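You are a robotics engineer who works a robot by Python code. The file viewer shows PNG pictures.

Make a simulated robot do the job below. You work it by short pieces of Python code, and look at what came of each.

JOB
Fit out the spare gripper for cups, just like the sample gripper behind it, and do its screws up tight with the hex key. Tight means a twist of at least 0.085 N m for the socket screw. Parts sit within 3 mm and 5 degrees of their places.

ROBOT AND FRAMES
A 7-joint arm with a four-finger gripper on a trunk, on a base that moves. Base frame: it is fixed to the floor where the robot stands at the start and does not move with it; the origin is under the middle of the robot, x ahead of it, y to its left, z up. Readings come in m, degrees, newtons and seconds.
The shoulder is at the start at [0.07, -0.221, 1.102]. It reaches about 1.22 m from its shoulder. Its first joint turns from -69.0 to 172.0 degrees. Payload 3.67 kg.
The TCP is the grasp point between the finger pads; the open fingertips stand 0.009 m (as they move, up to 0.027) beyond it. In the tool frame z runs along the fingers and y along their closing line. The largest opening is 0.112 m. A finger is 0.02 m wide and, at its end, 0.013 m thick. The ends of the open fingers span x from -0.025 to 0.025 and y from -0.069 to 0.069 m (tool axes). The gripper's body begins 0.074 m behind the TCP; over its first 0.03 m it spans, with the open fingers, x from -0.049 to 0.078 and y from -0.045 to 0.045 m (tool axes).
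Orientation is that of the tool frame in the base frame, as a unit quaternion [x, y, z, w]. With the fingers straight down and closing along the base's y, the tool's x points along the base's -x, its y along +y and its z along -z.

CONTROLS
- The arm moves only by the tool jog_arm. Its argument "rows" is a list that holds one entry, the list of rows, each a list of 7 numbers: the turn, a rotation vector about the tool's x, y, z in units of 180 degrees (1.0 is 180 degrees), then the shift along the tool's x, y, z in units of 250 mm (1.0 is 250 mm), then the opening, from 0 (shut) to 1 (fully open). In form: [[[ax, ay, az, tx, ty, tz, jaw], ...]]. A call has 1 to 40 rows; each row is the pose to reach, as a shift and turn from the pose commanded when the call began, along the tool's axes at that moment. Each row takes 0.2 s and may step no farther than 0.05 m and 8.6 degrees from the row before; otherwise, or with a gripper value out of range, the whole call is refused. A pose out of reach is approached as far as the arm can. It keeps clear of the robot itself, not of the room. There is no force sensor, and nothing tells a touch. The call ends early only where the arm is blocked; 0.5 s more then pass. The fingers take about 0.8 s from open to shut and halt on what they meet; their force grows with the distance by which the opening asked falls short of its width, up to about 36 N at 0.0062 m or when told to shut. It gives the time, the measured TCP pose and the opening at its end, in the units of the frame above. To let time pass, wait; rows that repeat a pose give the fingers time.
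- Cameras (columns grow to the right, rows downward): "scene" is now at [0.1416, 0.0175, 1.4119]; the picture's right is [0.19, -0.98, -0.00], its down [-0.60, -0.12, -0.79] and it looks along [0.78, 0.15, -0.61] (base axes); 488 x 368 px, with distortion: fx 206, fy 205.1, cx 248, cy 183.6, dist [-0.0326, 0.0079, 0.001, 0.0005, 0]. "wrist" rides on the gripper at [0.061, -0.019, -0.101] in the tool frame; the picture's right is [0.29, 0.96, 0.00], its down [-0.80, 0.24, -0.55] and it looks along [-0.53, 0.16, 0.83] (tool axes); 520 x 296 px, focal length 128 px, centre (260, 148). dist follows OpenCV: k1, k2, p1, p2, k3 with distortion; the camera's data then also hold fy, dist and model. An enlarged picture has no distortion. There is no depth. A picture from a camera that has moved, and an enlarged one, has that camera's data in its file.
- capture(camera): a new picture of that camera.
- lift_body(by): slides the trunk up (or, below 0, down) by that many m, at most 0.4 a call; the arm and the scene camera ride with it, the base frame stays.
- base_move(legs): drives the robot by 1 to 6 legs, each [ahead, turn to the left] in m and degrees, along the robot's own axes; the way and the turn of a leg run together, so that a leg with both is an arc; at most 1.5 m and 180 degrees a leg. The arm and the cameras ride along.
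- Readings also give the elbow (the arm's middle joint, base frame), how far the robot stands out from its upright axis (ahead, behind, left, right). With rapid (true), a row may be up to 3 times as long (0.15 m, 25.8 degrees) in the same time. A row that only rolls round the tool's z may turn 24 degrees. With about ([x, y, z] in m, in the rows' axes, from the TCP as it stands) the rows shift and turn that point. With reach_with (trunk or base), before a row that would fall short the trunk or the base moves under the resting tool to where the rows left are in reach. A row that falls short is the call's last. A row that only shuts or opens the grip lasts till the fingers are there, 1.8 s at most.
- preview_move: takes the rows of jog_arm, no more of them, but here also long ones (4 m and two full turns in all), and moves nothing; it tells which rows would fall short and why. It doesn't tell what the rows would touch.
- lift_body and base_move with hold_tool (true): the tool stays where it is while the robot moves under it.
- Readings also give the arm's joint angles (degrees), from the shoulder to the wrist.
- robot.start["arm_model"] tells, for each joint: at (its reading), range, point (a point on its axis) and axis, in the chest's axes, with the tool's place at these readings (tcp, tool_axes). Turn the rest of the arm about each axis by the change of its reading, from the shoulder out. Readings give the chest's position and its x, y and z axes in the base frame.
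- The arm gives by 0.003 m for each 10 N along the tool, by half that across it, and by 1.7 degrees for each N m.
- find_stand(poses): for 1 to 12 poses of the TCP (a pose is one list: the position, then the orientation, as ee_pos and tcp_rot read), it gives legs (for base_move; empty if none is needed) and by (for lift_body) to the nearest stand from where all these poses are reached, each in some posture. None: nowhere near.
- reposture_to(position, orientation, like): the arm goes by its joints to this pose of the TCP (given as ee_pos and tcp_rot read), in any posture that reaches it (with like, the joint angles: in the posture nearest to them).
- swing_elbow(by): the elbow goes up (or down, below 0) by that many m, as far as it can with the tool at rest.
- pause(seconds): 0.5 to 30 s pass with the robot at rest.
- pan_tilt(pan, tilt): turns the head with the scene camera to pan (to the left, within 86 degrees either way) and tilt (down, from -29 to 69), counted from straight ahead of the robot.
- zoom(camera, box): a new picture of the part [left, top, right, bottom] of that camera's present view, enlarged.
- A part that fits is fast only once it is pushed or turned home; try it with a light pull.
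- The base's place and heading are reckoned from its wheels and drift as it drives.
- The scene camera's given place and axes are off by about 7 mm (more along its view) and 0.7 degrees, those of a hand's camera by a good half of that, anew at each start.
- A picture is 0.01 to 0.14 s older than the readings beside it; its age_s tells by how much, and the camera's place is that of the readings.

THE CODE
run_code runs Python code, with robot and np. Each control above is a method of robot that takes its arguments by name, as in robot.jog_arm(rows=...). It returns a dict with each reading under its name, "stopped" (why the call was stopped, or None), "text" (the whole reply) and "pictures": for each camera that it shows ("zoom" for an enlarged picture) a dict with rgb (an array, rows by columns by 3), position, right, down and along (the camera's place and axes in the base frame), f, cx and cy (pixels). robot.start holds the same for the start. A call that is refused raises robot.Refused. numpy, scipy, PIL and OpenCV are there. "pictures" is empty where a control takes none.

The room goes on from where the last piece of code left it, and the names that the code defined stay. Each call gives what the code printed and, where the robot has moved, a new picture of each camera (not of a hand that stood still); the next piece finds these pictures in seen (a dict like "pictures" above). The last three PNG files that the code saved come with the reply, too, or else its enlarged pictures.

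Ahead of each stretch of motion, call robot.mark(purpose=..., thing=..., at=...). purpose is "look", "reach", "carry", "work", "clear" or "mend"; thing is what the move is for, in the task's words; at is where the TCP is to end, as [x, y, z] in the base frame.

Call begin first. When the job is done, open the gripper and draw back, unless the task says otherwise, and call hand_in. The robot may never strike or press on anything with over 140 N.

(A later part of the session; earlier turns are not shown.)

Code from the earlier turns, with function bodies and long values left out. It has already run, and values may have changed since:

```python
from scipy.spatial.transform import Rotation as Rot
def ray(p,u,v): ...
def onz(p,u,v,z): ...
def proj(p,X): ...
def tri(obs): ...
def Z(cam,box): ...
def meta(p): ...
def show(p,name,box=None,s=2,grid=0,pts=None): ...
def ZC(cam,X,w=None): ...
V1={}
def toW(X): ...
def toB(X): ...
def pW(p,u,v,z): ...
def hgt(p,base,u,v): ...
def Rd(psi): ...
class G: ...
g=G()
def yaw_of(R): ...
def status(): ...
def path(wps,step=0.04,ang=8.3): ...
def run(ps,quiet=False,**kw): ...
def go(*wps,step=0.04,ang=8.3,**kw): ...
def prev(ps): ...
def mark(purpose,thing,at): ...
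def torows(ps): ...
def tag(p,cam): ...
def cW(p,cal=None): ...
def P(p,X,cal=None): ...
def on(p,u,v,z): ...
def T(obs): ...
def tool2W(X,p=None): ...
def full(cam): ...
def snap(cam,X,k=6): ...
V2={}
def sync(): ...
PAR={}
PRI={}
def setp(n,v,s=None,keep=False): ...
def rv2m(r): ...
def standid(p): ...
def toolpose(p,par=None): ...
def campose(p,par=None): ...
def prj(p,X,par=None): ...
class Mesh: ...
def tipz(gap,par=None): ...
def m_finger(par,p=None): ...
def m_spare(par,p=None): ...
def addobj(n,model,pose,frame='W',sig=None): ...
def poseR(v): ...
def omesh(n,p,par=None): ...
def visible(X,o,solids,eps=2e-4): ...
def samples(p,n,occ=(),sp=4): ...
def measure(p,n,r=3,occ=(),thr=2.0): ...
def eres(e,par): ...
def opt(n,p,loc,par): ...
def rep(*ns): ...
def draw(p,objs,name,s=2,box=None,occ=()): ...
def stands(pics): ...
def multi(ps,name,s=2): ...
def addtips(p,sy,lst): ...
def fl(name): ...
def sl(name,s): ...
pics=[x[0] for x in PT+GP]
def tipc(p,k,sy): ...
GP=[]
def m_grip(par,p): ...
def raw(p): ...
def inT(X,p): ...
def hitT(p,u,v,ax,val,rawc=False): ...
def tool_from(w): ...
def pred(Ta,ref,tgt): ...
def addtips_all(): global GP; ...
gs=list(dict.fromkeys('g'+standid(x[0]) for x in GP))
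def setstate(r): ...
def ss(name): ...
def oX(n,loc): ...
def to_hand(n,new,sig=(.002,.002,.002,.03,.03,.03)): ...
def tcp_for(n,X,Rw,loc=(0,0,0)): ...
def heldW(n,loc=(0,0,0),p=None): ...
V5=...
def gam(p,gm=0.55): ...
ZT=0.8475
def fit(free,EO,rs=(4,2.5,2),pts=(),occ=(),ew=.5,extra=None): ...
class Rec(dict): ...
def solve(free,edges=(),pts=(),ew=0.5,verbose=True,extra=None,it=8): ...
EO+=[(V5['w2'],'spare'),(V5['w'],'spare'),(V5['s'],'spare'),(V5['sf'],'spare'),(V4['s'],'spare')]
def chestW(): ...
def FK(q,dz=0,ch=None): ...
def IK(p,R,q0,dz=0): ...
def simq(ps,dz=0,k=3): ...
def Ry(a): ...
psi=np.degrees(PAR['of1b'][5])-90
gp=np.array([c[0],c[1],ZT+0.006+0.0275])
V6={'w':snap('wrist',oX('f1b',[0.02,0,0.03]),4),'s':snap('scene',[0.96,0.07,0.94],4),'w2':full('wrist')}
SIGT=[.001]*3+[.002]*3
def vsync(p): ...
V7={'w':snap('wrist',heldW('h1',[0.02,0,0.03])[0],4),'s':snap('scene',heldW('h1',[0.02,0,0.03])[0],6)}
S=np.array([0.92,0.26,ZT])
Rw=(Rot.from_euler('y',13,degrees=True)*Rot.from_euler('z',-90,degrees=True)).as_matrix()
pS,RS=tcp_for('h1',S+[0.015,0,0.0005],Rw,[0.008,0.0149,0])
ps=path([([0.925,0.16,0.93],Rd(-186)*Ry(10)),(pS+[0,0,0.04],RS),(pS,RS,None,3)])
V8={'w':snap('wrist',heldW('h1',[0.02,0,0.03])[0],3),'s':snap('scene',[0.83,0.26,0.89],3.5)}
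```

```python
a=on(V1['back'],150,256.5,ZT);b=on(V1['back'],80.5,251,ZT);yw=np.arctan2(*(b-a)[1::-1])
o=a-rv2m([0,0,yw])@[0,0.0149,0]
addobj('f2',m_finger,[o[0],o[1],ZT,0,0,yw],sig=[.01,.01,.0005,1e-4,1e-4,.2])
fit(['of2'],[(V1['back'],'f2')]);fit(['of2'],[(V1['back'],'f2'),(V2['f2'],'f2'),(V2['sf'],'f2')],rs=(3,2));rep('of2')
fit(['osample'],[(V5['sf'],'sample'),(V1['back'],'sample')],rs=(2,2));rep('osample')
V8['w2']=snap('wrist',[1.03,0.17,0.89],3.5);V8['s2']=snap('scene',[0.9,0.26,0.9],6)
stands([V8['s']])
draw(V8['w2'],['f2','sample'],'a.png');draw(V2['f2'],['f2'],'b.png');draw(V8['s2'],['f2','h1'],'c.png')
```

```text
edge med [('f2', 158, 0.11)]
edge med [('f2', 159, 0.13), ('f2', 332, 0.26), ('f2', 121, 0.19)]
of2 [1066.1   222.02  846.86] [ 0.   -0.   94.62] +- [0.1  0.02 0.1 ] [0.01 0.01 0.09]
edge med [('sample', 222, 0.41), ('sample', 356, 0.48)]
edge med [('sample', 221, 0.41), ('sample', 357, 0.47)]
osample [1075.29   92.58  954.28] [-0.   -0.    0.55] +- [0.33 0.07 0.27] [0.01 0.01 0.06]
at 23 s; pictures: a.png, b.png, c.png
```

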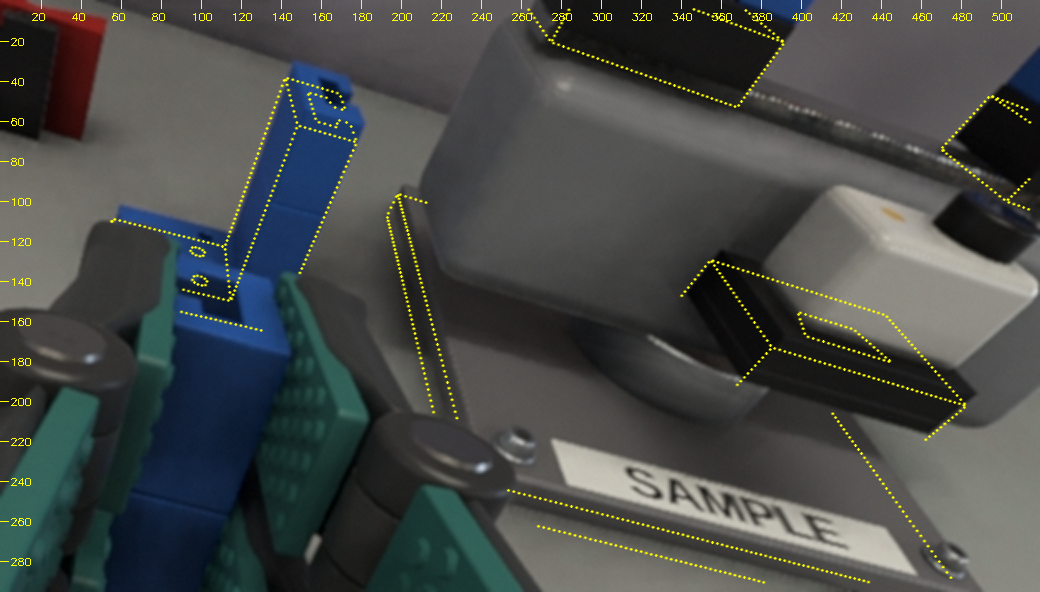

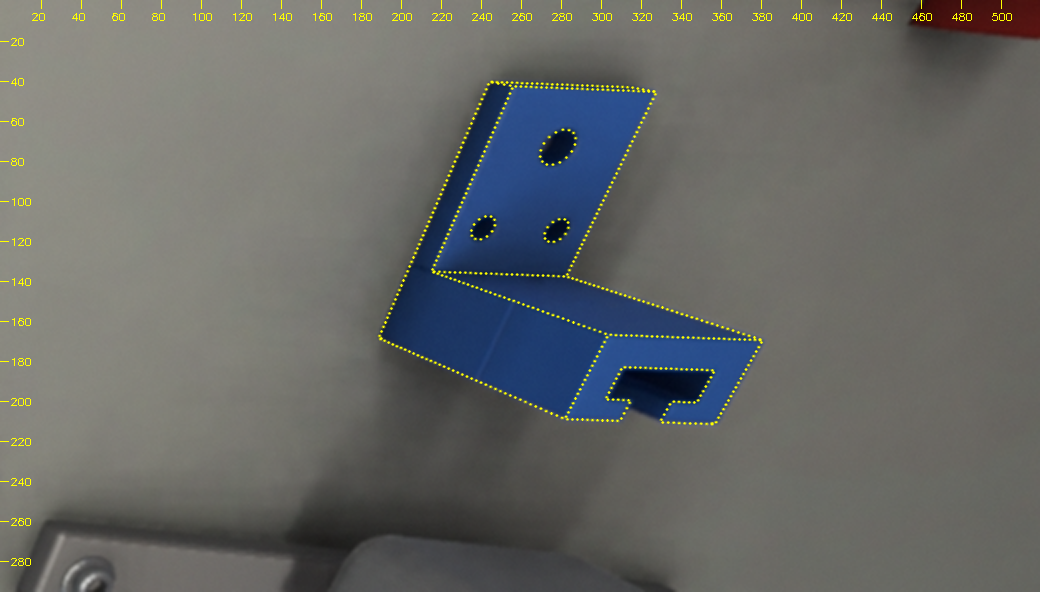

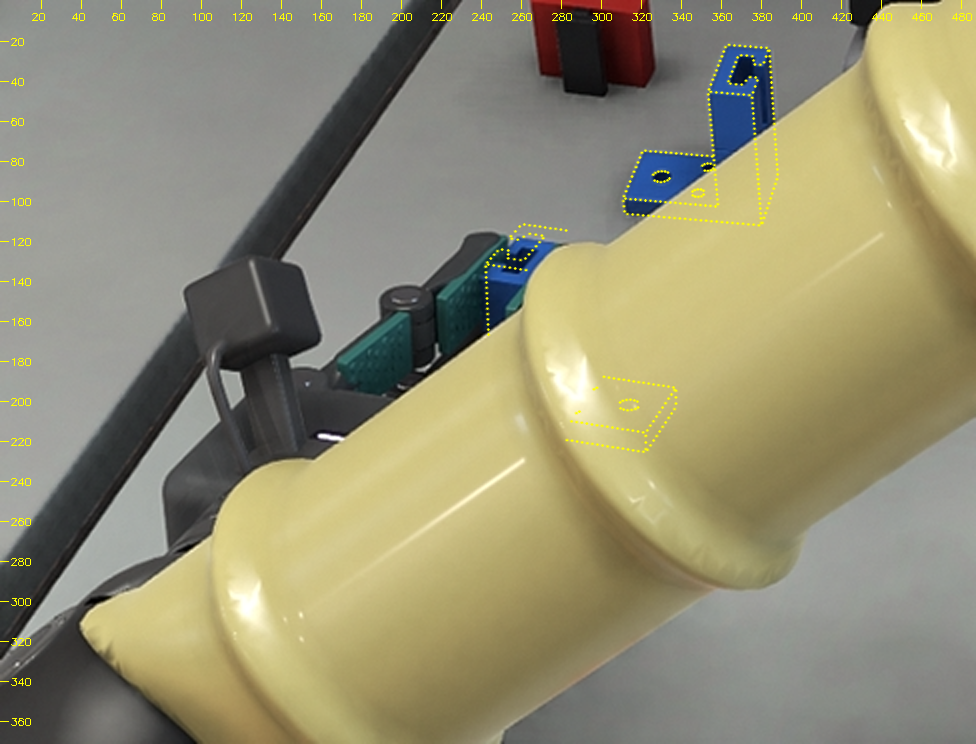

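```python
P8=[(V8['w2'],'f2',fl('iHp'),169,36.5),(V8['w2'],'f2',fl('oHp'),145,30),(V8['w2'],'f2',fl('iHm'),181,61),(V8['w2'],'f2',fl('ofp'),58,102),(V8['w2'],'sample',ss('sbl'),360,124.5),(V8['w2'],'sample',ss('sfr'),487,197),(V8['s2'],'h1',fl('iHm'),244,137)]
for n,(u,v) in dict(iHp=(0,0),oHp=(0,0),iHm=(0,0),oHm=(0,0),ofp=(0,0),ofm=(0,0)).items(): print(n,prj(V8['w2'],opt('f2',V8['w2'],fl(n),PAR)[None]),prj(V8['s2'],opt('h1',V8['s2'],fl(n),PAR)[None]))
```

```text
iHp [[177.8692  70.6232]] [[260.3975 111.5455]]
oHp [[148.2996  62.1789]] [[283.8551 114.8781]]
iHm [[169.3386  46.3566]] [[242.3419 131.5805]]
oHm [[142.1139  38.2745]] [[266.5635 135.0918]]
ofp [[ 54.1699 135.6214]] [[337.4629 193.3533]]
ofm [[ 55.6514 108.8434]] [[322.3694 215.8277]]
at 23 s; pictures: none, as the robot has not moved
```

```python
P8=[(V8['w2'],'f2',fl('iHm'),173,37.5),(V8['w2'],'f2',fl('oHm'),145,30),(V8['w2'],'f2',fl('iHp'),181,61),(V8['w2'],'f2',fl('ofm'),58,102),(V8['w2'],'sample',ss('sbl'),360,124.5),(V8['w2'],'sample',ss('sfr'),487,197),(V8['s2'],'h1',fl('iHm'),244,137.5)]
PRI['t'+standid(V8['s'])][1][:3]=.003
solve(stands([V8['s']]),pts=P8);rep(*stands([V8['s']]))
PRI['t'+standid(V8['s'])][1][:3]=.001
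EO2=EO+[(V1['back'],'f2'),(V2['f2'],'f2'),(V2['sf'],'f2'),(V8['s2'],'f2'),(V8['w2'],'f2'),(V1['back'],'sample'),(V5['sf'],'sample'),(V8['w2'],'sample'),(V5['sf'],'f1b'),(V6['w'],'f1b'),(V6['s'],'spare'),(V7['w'],'h1'),(V7['s'],'h1'),(V7['s'],'spare'),(V8['w'],'h1')]
free=['scene','wrist','link','fx','of1','ospare','of2','osample','of1b','oh1','dF','dS']+stands([p for p,n in EO2]+pics)+gs
for n in ('of2','osample','of1b'): PRI[n][1][2]=.01
fit(free,EO2,rs=(2,2),pts=GP+P8[-1:]);rep(*[n for n in free if n[0] not in 'g' and not n.startswith('sS')])
draw(V8['w2'],['f2','sample'],'a.png');draw(V8['s2'],['f2','h1'],'c.png')
```

```text
pt [[-0.5, 0.9], [0.1, 0.0], [0.2, 1.3], [-0.7, -0.3], [-0.8, -1.5], [1.1, -0.4], [-0.5, -0.0]]
tS0.9105_0.2587_0.9067 [-1.01 -0.2  -3.88] [-0.22  0.09  0.12] +- [0.46 0.33 0.36] [0.08 0.1  0.1 ]
sS0.9105_0.2587_0.9067 [-0.05  0.14  0.02] [0.02 0.   0.02] +- [0.29 0.28 0.29] [0.03 0.03 0.03]
edge med [('f1', 201, 0.13), ('f1', 203, 0.2), ('f1', 297, 0.23), ('f1', 160, 0.12), ('f1', 117, 0.26), ('spare', 623, 0.17), ('spare', 298, 0.32), ('spare', 564, 0.16), ('spare', 198, 0.47), ('spare', 251, 0.41), ('spare', 117, 0.13), ('spare', 345, 0.23), ('spare', 192, 0.49), ('spare', 345, 0.17), ('spare', 128, 0.1), ('spare', 103, 0.09), ('f2', 159, 0.1), ('f2', 331, 0.29), ('f2', 121, 0.12), ('f2', 96, 0.09), ('f2', 117, 0.37), ('sample', 358, 0.44), ('sample', 221, 0.45), ('sample', 290, 0.61), ('f1b', 119, 0.19), ('f1b', 259, 0.27), ('spare', 193, 0.16), ('h1', 107, 0.23), ('h1', 101, 0.26), ('spare', 146, 0.13), ('h1', 91, 0.32)]
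edge med [('f1', 200, 0.12), ('f1', 204, 0.2), ('f1', 297, 0.23), ('f1', 159, 0.12), ('f1', 117, 0.27), ('spare', 616, 0.17), ('spare', 300, 0.32), ('spare', 563, 0.16), ('spare', 197, 0.45), ('spare', 252, 0.42), ('spare', 117, 0.13), ('spare', 345, 0.22), ('spare', 190, 0.53), ('spare', 345, 0.16), ('spare', 128, 0.1), ('spare', 103, 0.09), ('f2', 157, 0.11), ('f2', 328, 0.27), ('f2', 121, 0.12), ('f2', 92, 0.07), ('f2', 127, 0.36), ('sample', 360, 0.41), ('sample', 223, 0.47), ('sample', 288, 0.59), ('f1b', 119, 0.2), ('f1b', 258, 0.29), ('spare', 192, 0.16), ('h1', 93, 0.22), ('h1', 101, 0.26), ('spare', 148, 0.13), ('h1', 69, 0.35)]
scene [-1.72 -5.96 -4.9 ] [ 0.15  0.39 -0.52] +- [0.8  0.82 1.48] [0.04 0.06 0.05]
wrist [-1.03  1.77 -2.8 ] [-0.37 -0.04  0.28] +- [0.15 0.46 0.71] [0.05 0.05 0.05]
link [0.0262 0.0553 0.0158]
fx [0.0051 0.0248 0.0004]
of1 [918.51 180.69 849.33] [  -0.     -0.   -111.63] +- [0.49 0.41 0.88] [0.01 0.01 0.1 ]
ospare [804.2  -39.66 956.88] [ 0.   -0.    0.34] +- [0.47 0.55 0.82] [0.01 0.01 0.07]
of2 [1066.05  220.82  849.19] [-0.    0.   94.39] +- [0.68 0.49 0.89] [0.01 0.01 0.11]
osample [1075.35   91.54  956.47] [-0.   -0.    0.45] +- [0.69 0.46 0.83] [0.01 0.01 0.08]
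of1b [909.91  85.85 863.84] [ -90.      0.   -102.27] +- [0.71 0.43 0.99] [0.01 0.01 0.12]
oh1 [ 38.59  -7.69 -18.68] [-90.02   0.28  90.34] +- [0.19 0.15 0.78] [0.12 0.37 0.23]
dF [51.75 29.73 15.9  59.64  7.49 40.92 24.98  8.    3.39  2.38  4.03  9.93 17.77  7.8 ]
dS [  41.16   92.74   31.7    15.4    81.93   66.      8.      3.14  -67.8   -28.02   55.92  -47.61  -56.28  -43.67   25.53   17.18   79.31   78.92
 -107.71    9.09]
tS0.6811_0.2661_1.2067 [ 1.32 -0.89  1.15] [ 0.02  0.12 -0.01] +- [0.63 0.63 0.6 ] [0.07 0.07 0.06]
tS0.7971_0.2183_1.0992 [0.63 0.47 0.4 ] [-0.03  0.14 -0.14] +- [0.47 0.45 0.46] [0.06 0.06 0.06]
tS0.9051_0.1736_0.9886 [-0.15 -1.1  -0.77] [-0.09  0.1   0.03] +- [0.48 0.4  0.46] [0.06 0.06 0.06]
tS0.8066_-0.0888_1.0328 [-0.68 -0.47  0.99] [0.09 0.09 0.04] +- [0.51 0.62 0.44] [0.06 0.07 0.06]
tS0.9146_0.1739_0.9096 [0. 0. 0.] [0. 0. 0.] +- [1. 1. 1.] [0.11 0.11 0.11]
tS0.9105_0.2587_0.9067 [ 0.5  -0.97 -1.67] [-0.15  0.13  0.18] +- [0.79 0.5  0.72] [0.06 0.08 0.08]
tS0.9435_0.0709_0.9349 [-0.99  1.33 -0.01] [-0.1  -0.02 -0.06] +- [0.73 0.45 0.73] [0.09 0.1  0.1 ]
tS0.9464_0.0673_0.9123 [-0.63  1.61 -0.37] [-0.04 -0.06  0.02] +- [0.73 0.46 0.72] [0.11 0.11 0.11]
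at 23 s; pictures: a.png, c.png
```

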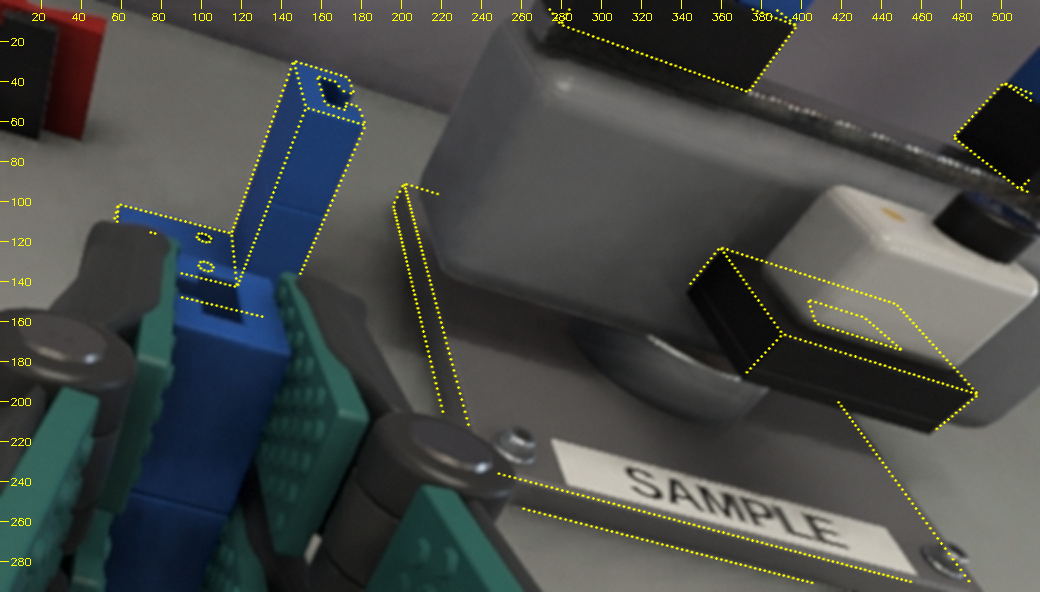

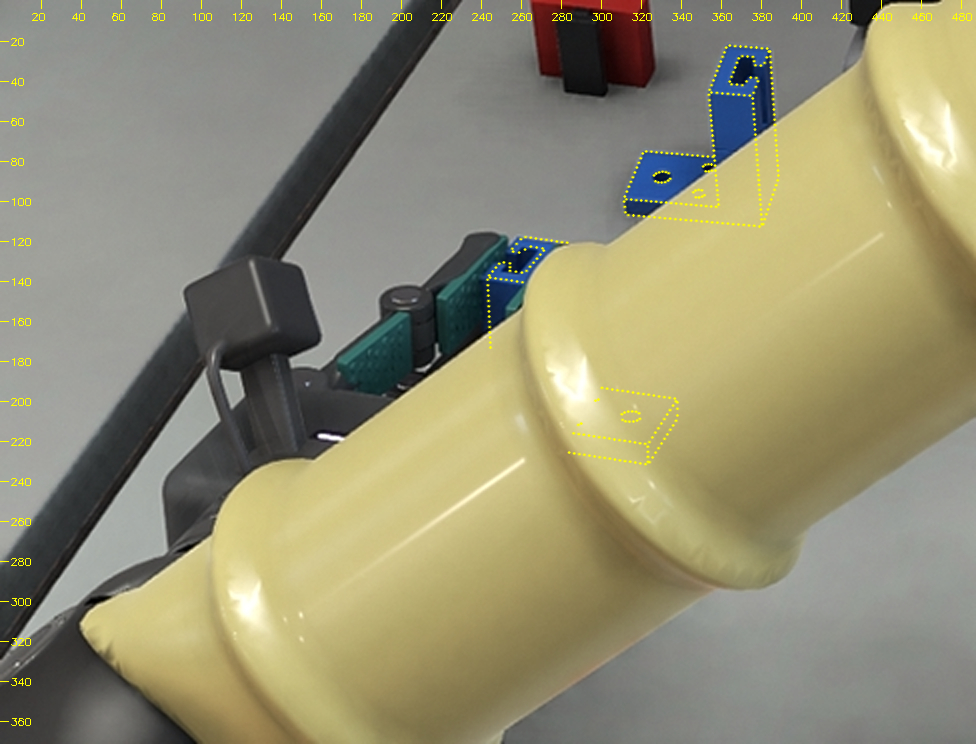

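```python
ZT=0.8493
vsync(V8['s'])
low=heldW('h1',[0.008,0.0149,0])[0];print(low,heldW('h1',[0.05,0.0149,0])[0])
pS=g.p+[0,0,ZT-low[2]]
r=go((pS,None,None,2),(pS,None,0.019),(pS,None,0.036,2))
V9={'w':snap('wrist',[0.92,0.25,0.885],3),'w2':snap('wrist',[1.03,0.17,0.89],3.5),'s':snap('scene',[0.9,0.26,0.9],6)}
addobj('f1c',m_finger,[low[0]-0.0149,low[1]+0.008,ZT,0,0,-np.pi/2],sig=[.01,.01,.0005,1e-4,1e-4,.2])
fit(stands([V9['s']]),[(V9['w2'],'f2'),(V9['w2'],'sample'),(V9['s'],'f2')],rs=(8,4,2));rep(*stands([V9['s']]))
draw(V9['w'],['f1c','f2'],'a.png');draw(V9['s'],['f2','f1c'],'c.png')
```

```text
[0.9351 0.2576 0.8599] [0.9353 0.2156 0.8598]
t 23.9 pW [0.911  0.2594 0.8949] yaw 178.11 gap 0.0355 err mm [0.  1.7 0.5] deg [ 0.17 -0.14 -0.16] q [107.9, -12.4, 57.9, 105.4, 32.6, 96.7, 132.4] stop None
edge med [('f2', 207, 0.33), ('sample', 240, 0.73), ('f2', 123, 0.1)]
tS0.9110_0.2594_0.8949 [ 0.38 -1.52 -0.56] [-0.1   0.07  0.3 ] +- [0.18 0.16 0.2 ] [0.03 0.07 0.06]
sS0.9110_0.2594_0.8949 [0.05 0.05 0.07] [ 0.01 -0.02  0.  ] +- [0.28 0.27 0.28] [0.03 0.02 0.02]
at 24 s; pictures: scene, wrist, a.png, c.png
```

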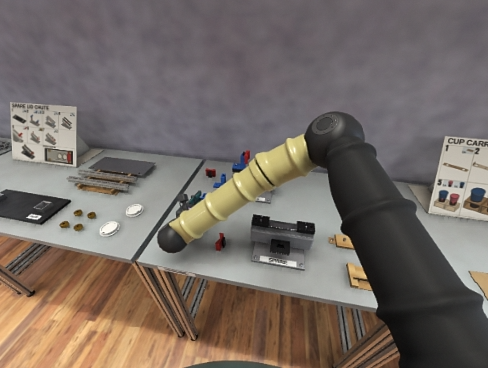

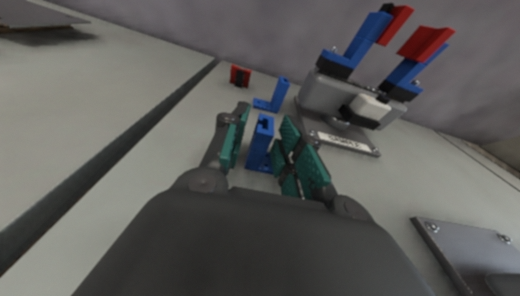

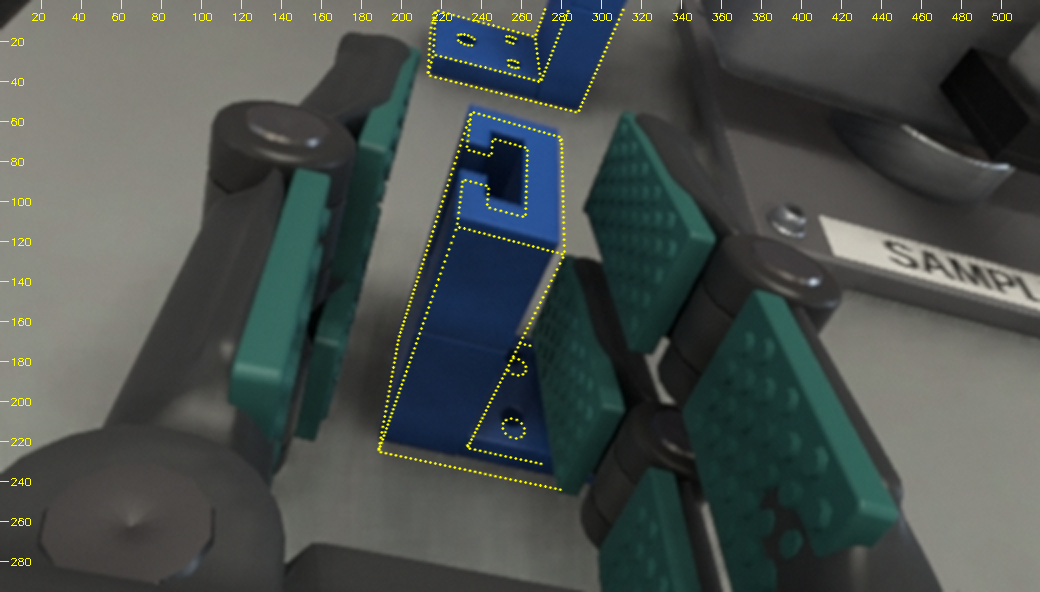

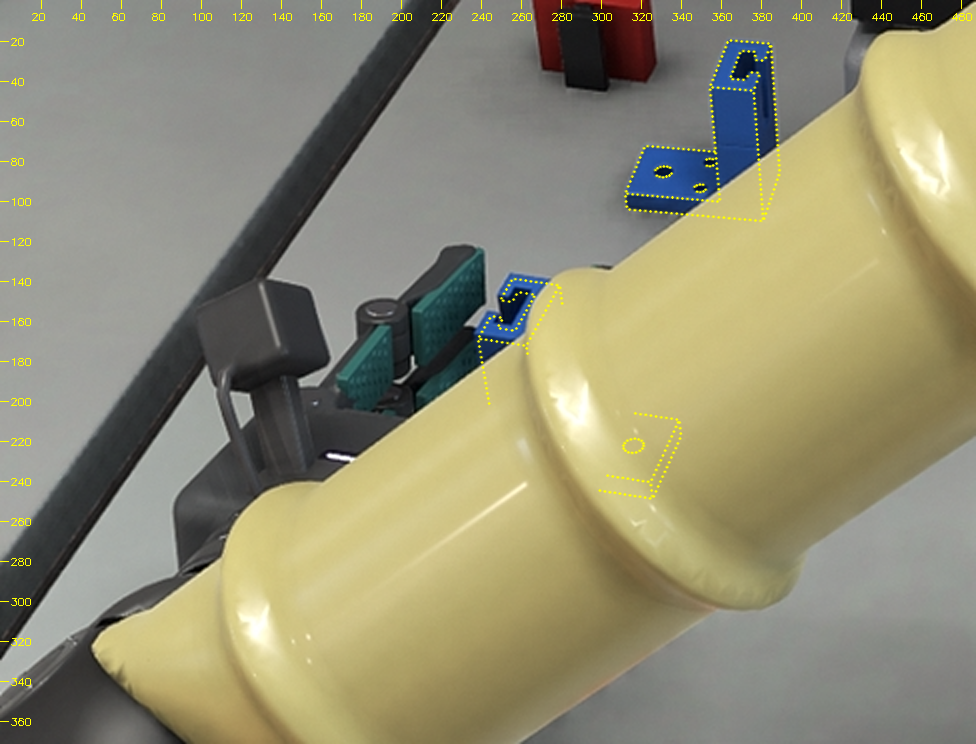

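```python
fit(['of1c'],[(V9['w'],'f1c')],rs=(7,4,2));rep('of1c')
vsync(V9['s'])
c=oX('f1c',[0.008,0,0.025]);psi=np.degrees(PAR['of1c'][5])-90
t0_=g.p+g.R.apply([0,0,0.026]);rv=(Rd(psi)*g.R.inv()).as_rotvec();wps=[]
for s_ in np.linspace(0,1,11)[1:]:
    R=Rot.from_rotvec(rv*s_)*g.R;tp=t0_+(c-t0_)*s_+[0,0,0.008*np.sin(np.pi*s_)];wps.append((tp-R.apply([0,0,0.026]),R,0.040))
gp=wps[-1][0];print(gp,psi)
mark('mend','blue finger (right), grip anew',gp)
r=go(*wps)
V10={'w':snap('wrist',oX('f1c',[0.015,0,0.03]),4),'s':snap('scene',oX('f1c',[0.02,0,0.04]),6)}
fit(stands([V10['s']])+['of1c'],[(V9['w'],'f1c'),(V10['w'],'f1c'),(V10['s'],'f1c')],rs=(10,5,2));rep(*stands([V10['s']]),'of1c')
vsync(V10['s']);print(g.p,yaw_of(g.R),oX('f1c',[0.008,0,0.051]))
draw(V10['w'],['f1c'],'a.png');draw(V10['s'],['f1c'],'b.png')
```

```text
edge med [('f1c', 218, 0.24)]
of1c [923.35 265.97 848.64] [  0.    -0.   -90.41] +- [0.14 0.04 0.12] [0.01 0.01 0.13]
[0.9233 0.258  0.8996] -180.4115381574212
t 26.3 pW [0.9212 0.2598 0.9012] yaw 179.41 gap 0.0398 err mm [-2.1  1.8  1.5] deg [ 0.32 -0.02 -0.18] q [97.1, -0.5, 83.8, 82.0, 98.0, 84.5, 82.8] stop None
edge med [('f1c', 217, 0.23), ('f1c', 248, 0.27), ('f1c', 148, 0.18)]
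tS0.9212_0.2598_0.9012 [ 1.77 -1.84 -0.38] [0.04 0.03 0.  ] +- [0.16 0.05 0.2 ] [0.06 0.07 0.09]
sS0.9212_0.2598_0.9012 [ 0.27 -0.44 -0.09] [-0.06 -0.03 -0.07] +- [0.27 0.26 0.27] [0.03 0.02 0.03]
of1c [923.21 266.   848.77] [  0.   -0.  -90.5] +- [0.13 0.04 0.11] [0.01 0.01 0.1 ]
[0.9229 0.258  0.9008] 179.41261519790595 [0.9231 0.258  0.8998]
at 26 s; pictures: scene, wrist, a.png, b.png
```

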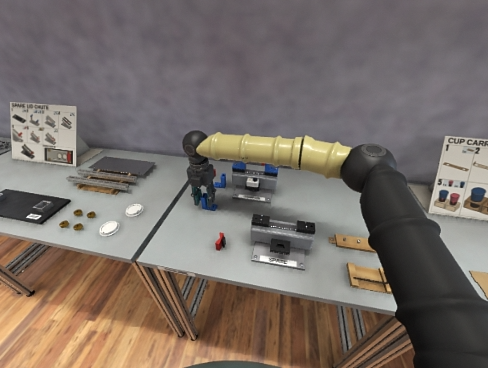

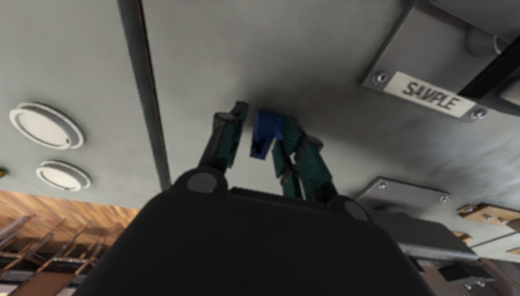

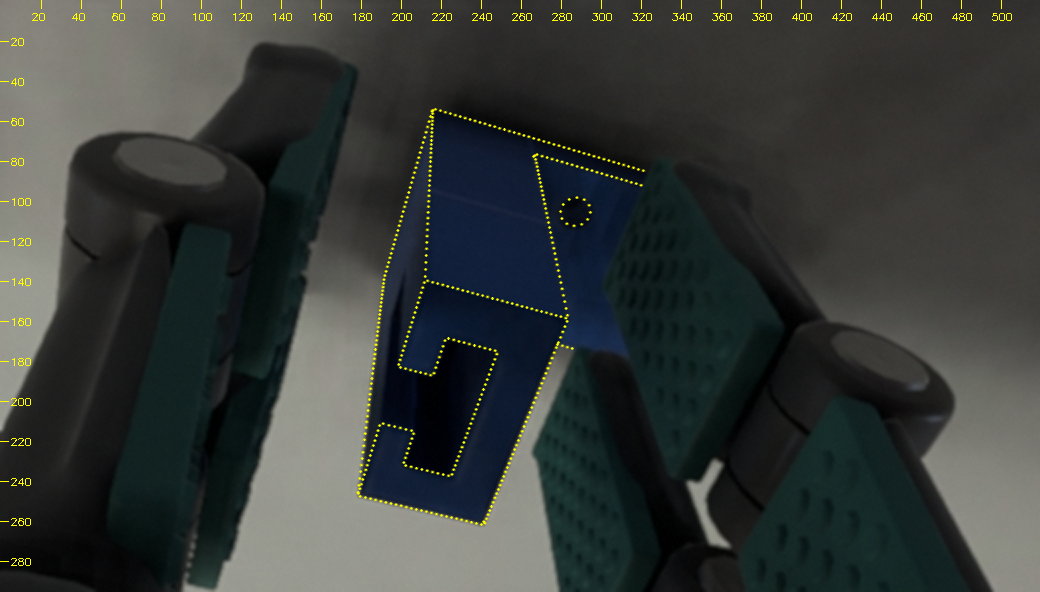

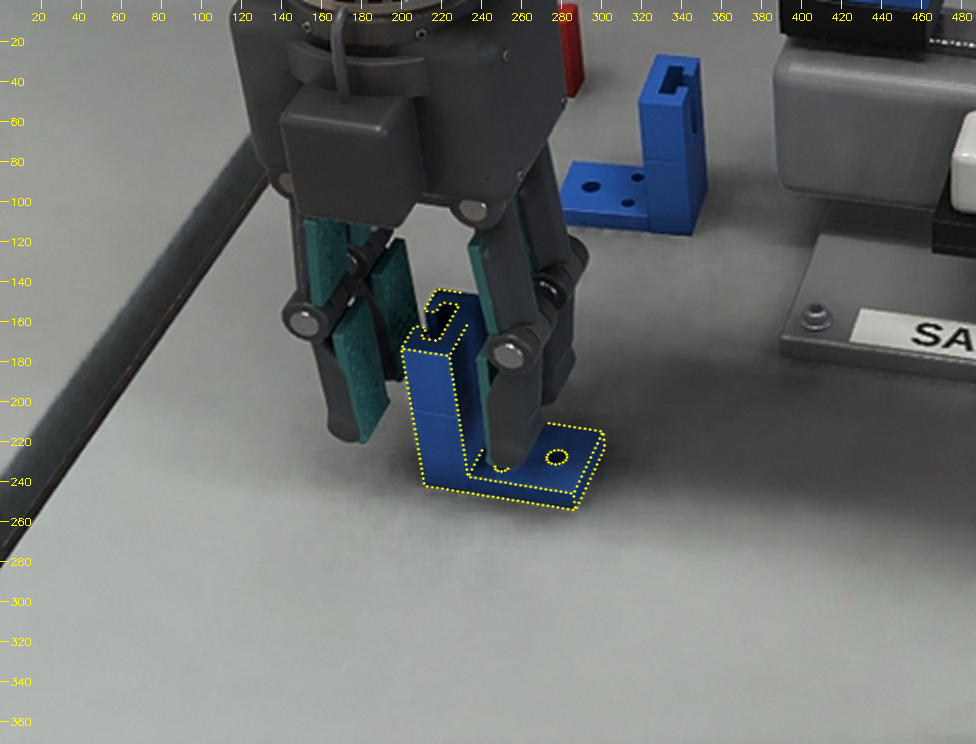

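```python
to_hand('f1c','h1b');rep('oh1b')
gp=g.cp.copy()
sy=PAR['ospare'][5]
tgt=oX('spare',[0,-0.066,0]);Rw=rv2m([0,0,sy-np.pi/2])
p,R=tcp_for('h1b',tgt,Rw,[0.025,0,0]);print(p,yaw_of(R))
mark('carry','blue finger (right)',p)
r=go((gp,None,0.0),(gp+[0,0,0.012],None,None,2),(gp+[-0.01,-0.02,0.045],None))
if g.gap>0.012:
    r=go(([0.885,0.15,p[2]+0.02],None),([p[0]+0.012,p[1]+0.03,p[2]+0.026],R),(p+[0,0,0.014],R,None,2),step=0.035)
V11={'w':snap('wrist',tgt+[0,0.01,0.025],5),'s':snap('scene',tgt+[0,0.02,0.01],6),'w2':snap('wrist',oX('spare',[0,0.066,0]),6)}
draw(V11['w'],['h1b','spare'],'a.png');draw(V11['s'],['h1b','spare'],'b.png');draw(V11['w2'],['h1b','spare'],'c.png')
```

```text
oh1b [ -0.2   -7.71 -52.07] [ 0.01 -0.36 90.09] +- [-0. -0. -0.] [ 0. -0.  0.]
[ 0.8043 -0.0887  1.0089] -179.74825889049688
t 27.8 pW [0.9135 0.2395 0.9446] yaw 179.37 gap 0.0157 err mm [ 0.5  1.5 -1.2] deg [ 0.03 -0.12 -0.04] q [100.0, 2.0, 85.5, 85.5, 100.2, 86.4, 83.8] stop None
t 31.0 pW [ 0.8024 -0.086   1.0233] yaw 179.85 gap 0.0157 err mm [-1.8  2.7  0.4] deg [-0.27 -0.38 -0.4 ] q [105.9, 40.0, 90.4, 123.0, 105.6, 92.2, 83.8] stop None
at 31 s; pictures: scene, wrist, a.png, b.png, c.png
```

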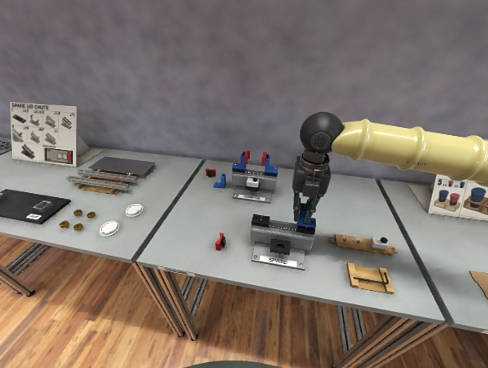

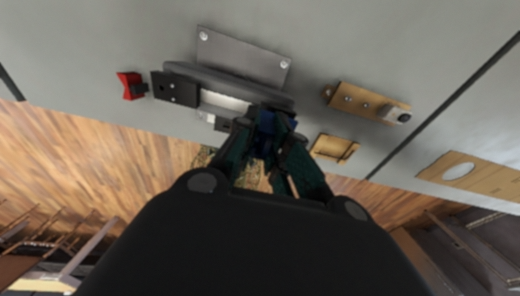

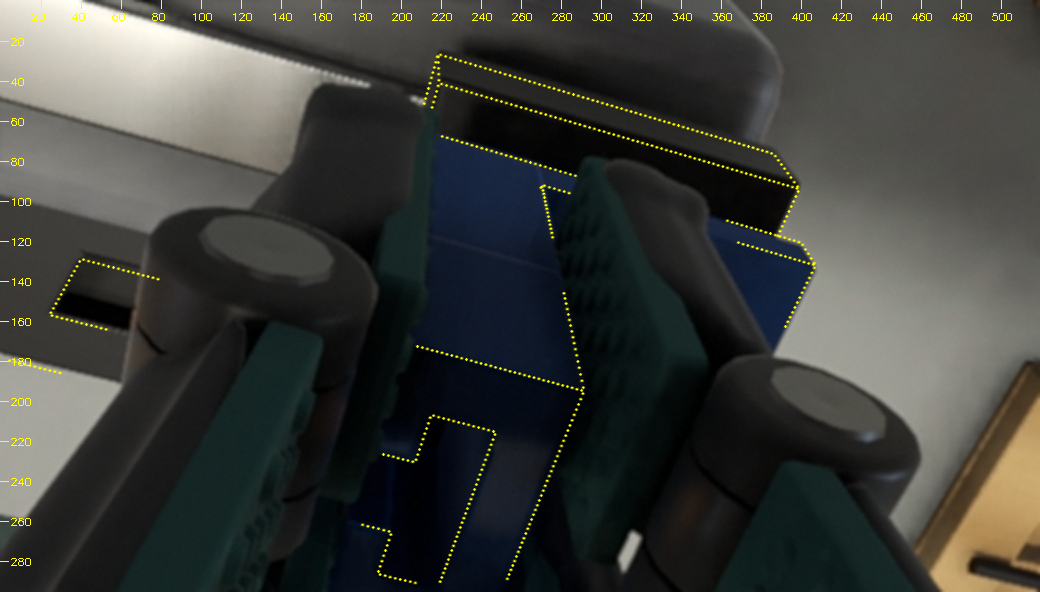

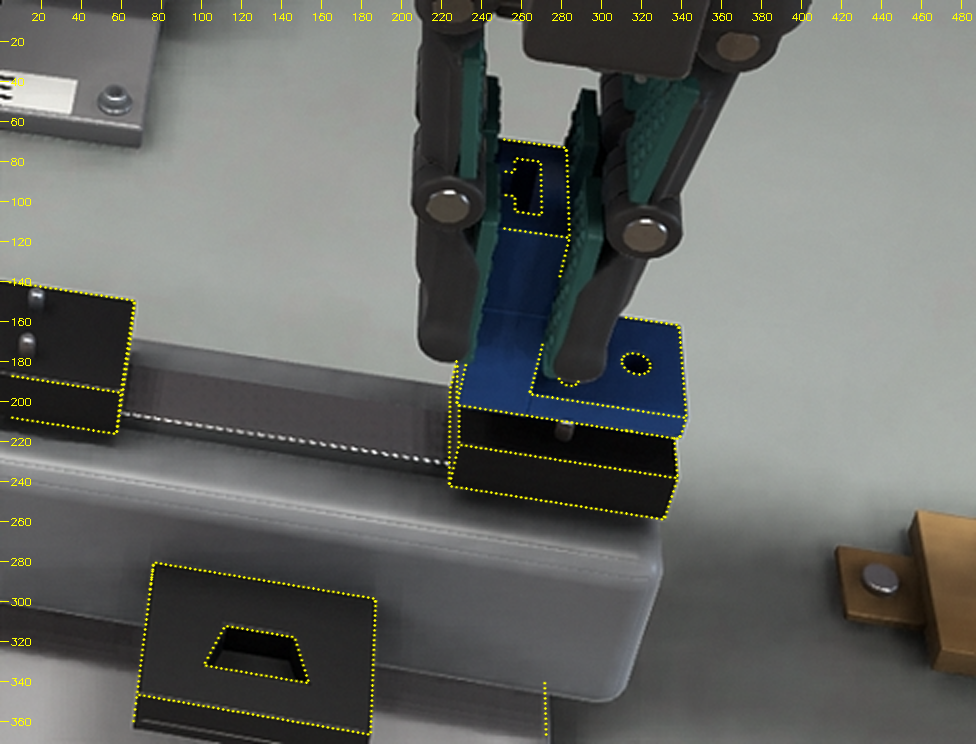

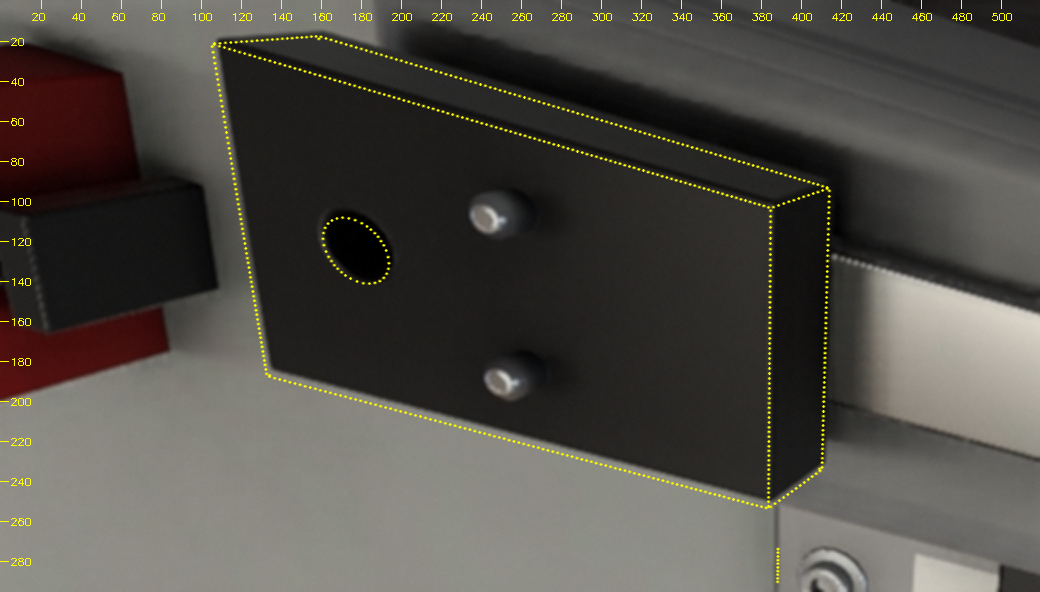

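```python
PRI['oh1b'][1][:]=[.001,.001,.001,.01,.01,.01]
fit(['oh1b']+stands([V11['s']]),[(V11['w'],'h1b'),(V11['s'],'h1b'),(V11['s'],'spare'),(V11['w'],'spare'),(V11['w2'],'spare')],rs=(4,2,2),occ=('h1b','spare'));rep('oh1b',*stands([V11['s']]))
def offs(n,loc,tgt,Rw,p):
    X,M=heldW(n,loc,p);print('off mm',np.round((X-tgt)*1e3,2),'deg',np.round(Rot.from_matrix(M@Rw.T).as_rotvec(degrees=True),2))
offs('h1b',[0.025,0,0],tgt,Rw,V11['s']);print(toolpose(V11['s'])[0],g.cp)
draw(V11['w'],['h1b','spare'],'a.png');draw(V11['s'],['h1b','spare'],'b.png',4,[200,100,370,280])
```

```text
edge med [('h1b', 128, 0.28), ('h1b', 147, 0.31), ('spare', 283, 0.16), ('spare', 142, 0.18), ('spare', 362, 0.22)]
edge med [('h1b', 133, 0.27), ('h1b', 151, 0.32), ('spare', 283, 0.16), ('spare', 141, 0.17), ('spare', 362, 0.21)]
oh1b [ -0.5   -7.61 -51.93] [ 0.16 -0.46 89.66] +- [0.06 0.06 0.11] [0.06 0.06 0.1 ]
tS0.8024_-0.0860_1.0233 [-0.83  0.02  0.64] [ 0.01 -0.08 -0.04] +- [0.06 0.06 0.08] [0.03 0.04 0.01]
sS0.8024_-0.0860_1.0233 [ 0.07  0.01 -0.19] [ 0.02 -0.   -0.03] +- [0.23 0.23 0.23] [0.02 0.02 0.02]
off mm [-2.28  2.35 15.29] deg [-0.36 -0.61 -0.88]
[ 0.8016 -0.086   1.0239] [ 0.8043 -0.0887  1.0229]
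at 31 s; pictures: a.png, b.png
```

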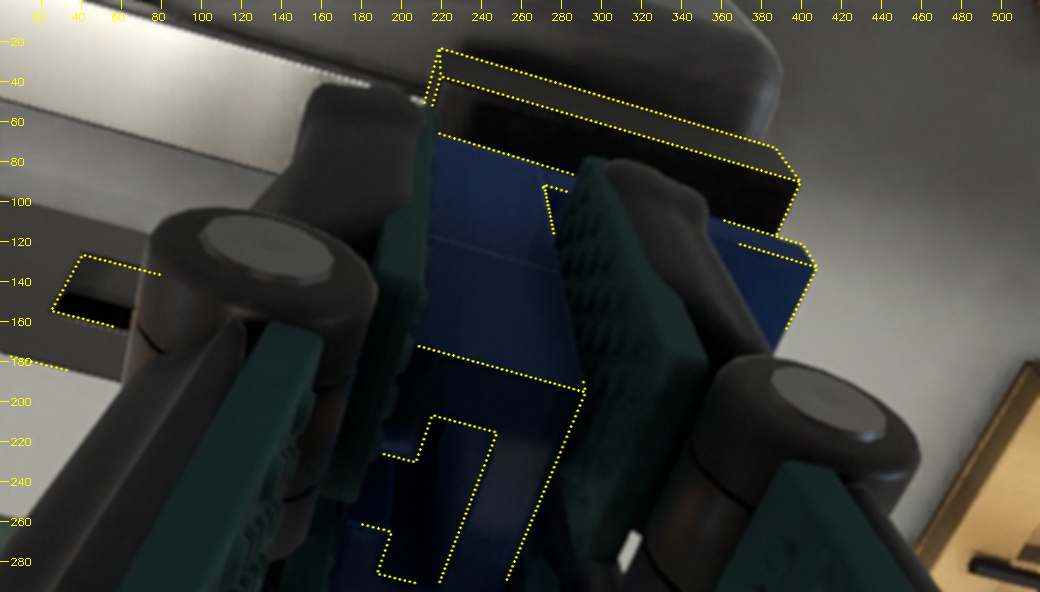

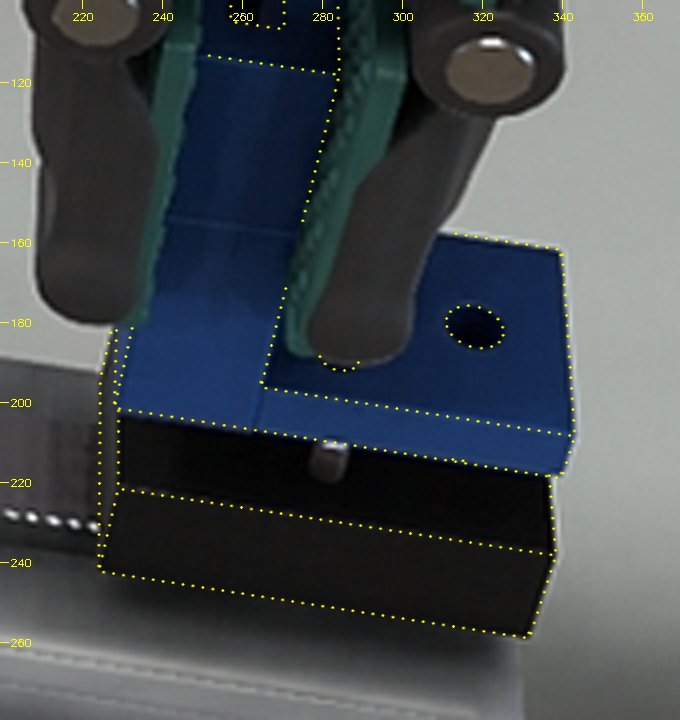

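```python
vsync(V11['s'])
p,R=tcp_for('h1b',tgt,Rw,[0.025,0,0])
r=go((p+[0,0,0.008],R,None,2))
def look_f(h,tgt,side,Rw,drawit=True):
    V={'w':snap('wrist',tgt+[0,-side*0.01,0.025],5),'s':snap('scene',tgt+[0,-side*0.02,0.01],6),'w2':snap('wrist',oX('spare',[0,-side*0.066,0]),6)}
    PRI['o'+h]=(PAR['o'+h].copy(),np.array([.0003]*3+[.004]*3))
    fit(['o'+h]+stands([V['s']]),[(V['w'],h),(V['s'],h),(V['s'],'spare'),(V['w'],'spare'),(V['w2'],'spare')],rs=(8,4,2),occ=(h,'spare',*OCC));rep('o'+h,*stands([V['s']]))
    offs(h,[0.025,0,0],tgt,Rw,V['s']);print('actual-cmd',(toolpose(V['s'])[0]-g.cp)*1e3)
    if drawit: draw(V['w'],[h,'spare'],'a.png',occ=OCC);draw(V['s'],[h,'spare'],'b.png',occ=OCC)
    return V
OCC=()
V12=look_f('h1b',tgt,-1,Rw)
```

```text
t 31.9 pW [ 0.8056 -0.0889  1.0164] yaw -179.31 gap 0.0157 err mm [ 1.5 -0.2 -0.4] deg [-0.02  0.32  0.01] q [105.2, 40.4, 90.1, 122.6, 105.6, 91.7, 82.2] stop None
edge med [('h1b', 145, 0.33), ('h1b', 149, 0.31), ('spare', 283, 0.17), ('spare', 141, 0.2), ('spare', 378, 0.22)]
oh1b [ -0.55  -7.65 -51.83] [ 0.16 -0.44 89.64] +- [0.06 0.05 0.1 ] [0.06 0.06 0.09]
tS0.8056_-0.0889_1.0164 [-1.2   0.53  0.22] [ 0.09 -0.05 -0.05] +- [0.05 0.05 0.09] [0.04 0.04 0.01]
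sS0.8056_-0.0889_1.0164 [ 0.18 -0.03 -0.26] [ 0.03 -0.01 -0.03] +- [0.23 0.23 0.23] [0.02 0.02 0.02]
off mm [0.05 0.44 7.91] deg [ 0.09  0.26 -0.07]
actual-cmd [ 0.2665  0.328  -0.1607]
at 32 s; pictures: scene, wrist, a.png, b.png
```

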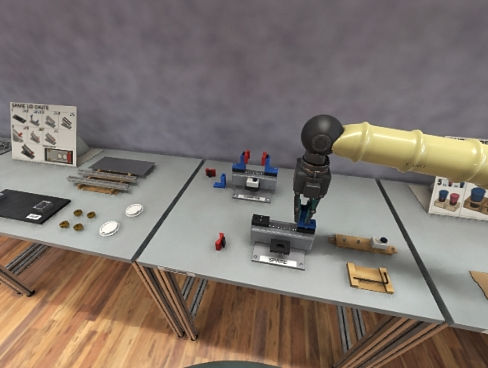

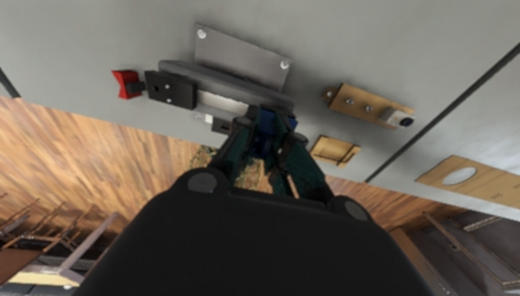

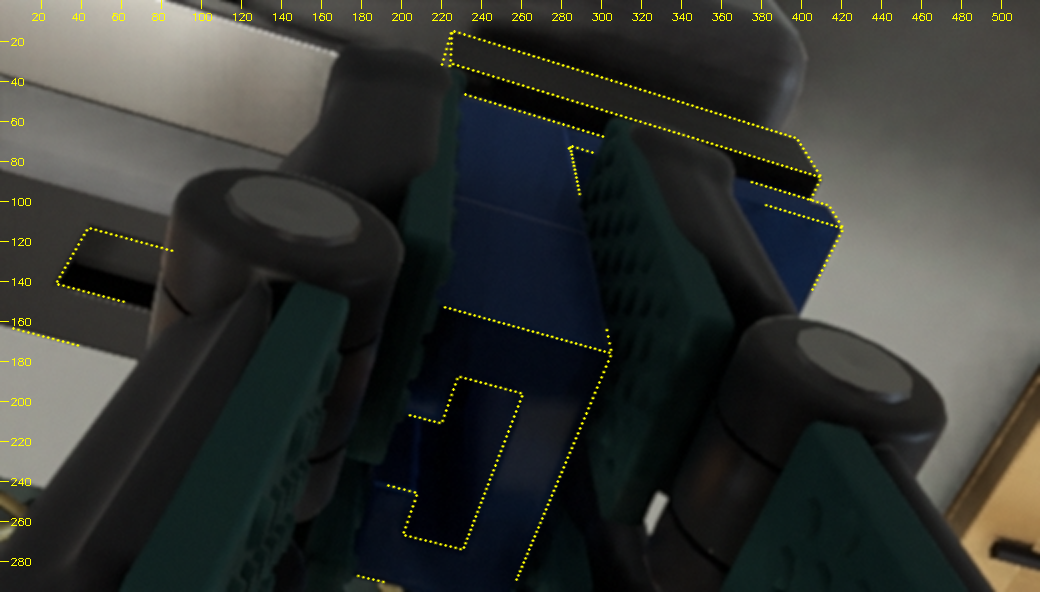

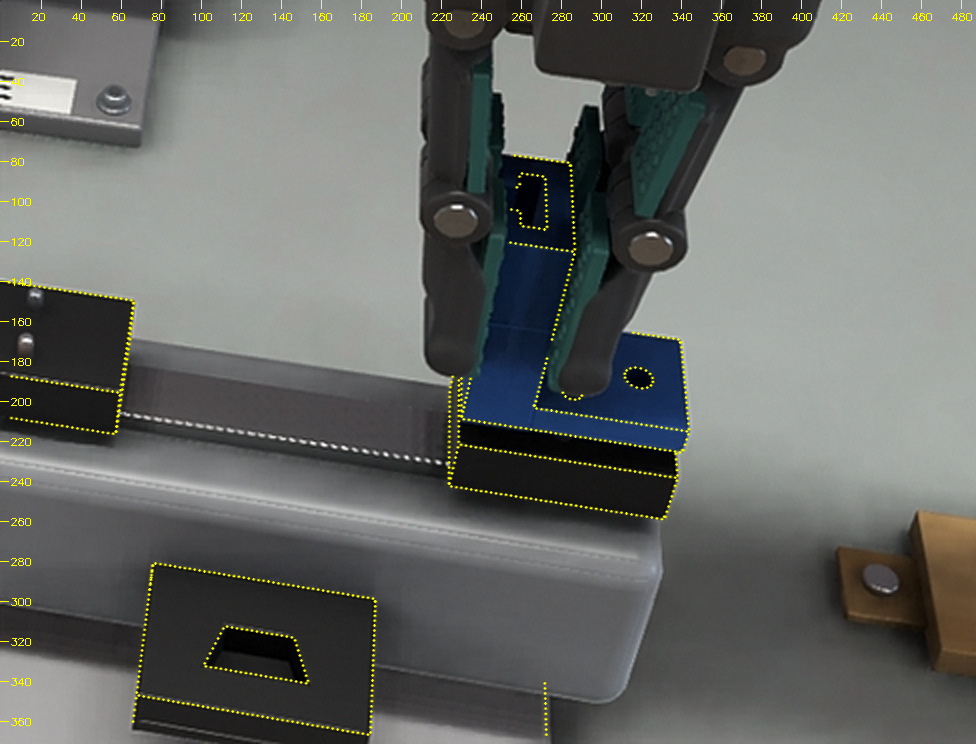

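```python
vsync(V12['s'])
p,R=tcp_for('h1b',tgt,Rw,[0.025,0,0])
r=go((p+[0,0,0.006],R),(p+[0,0,-0.0015],R,None,3))
V13=look_f('h1b',tgt,-1,Rw)
```

```text
t 32.8 pW [ 0.8045 -0.0884  1.0081] yaw -178.89 gap 0.0157 err mm [0.3 0.3 1. ] deg [ 0.11 -0.07  0.41] q [104.8, 40.5, 89.7, 123.1, 104.6, 91.1, 82.1] stop None
edge med [('h1b', 155, 0.22), ('h1b', 145, 0.32), ('spare', 268, 0.17), ('spare', 116, 0.18), ('spare', 380, 0.18)]
oh1b [ -0.54  -7.65 -51.75] [ 0.15 -0.45 89.74] +- [0.06 0.05 0.09] [0.06 0.06 0.09]
tS0.8045_-0.0884_1.0081 [-0.5  -0.24  1.06] [ 0.09 -0.08 -0.12] +- [0.05 0.05 0.09] [0.04 0.04 0.01]
sS0.8045_-0.0884_1.0081 [ 0.07 -0.   -0.14] [ 0.02 -0.   -0.01] +- [0.24 0.23 0.24] [0.02 0.02 0.02]
off mm [0.09 0.23 0.56] deg [ 0.19 -0.13  0.4 ]
actual-cmd [-0.1575  0.0365  2.0362]
at 33 s; pictures: scene, wrist, a.png, b.png
```

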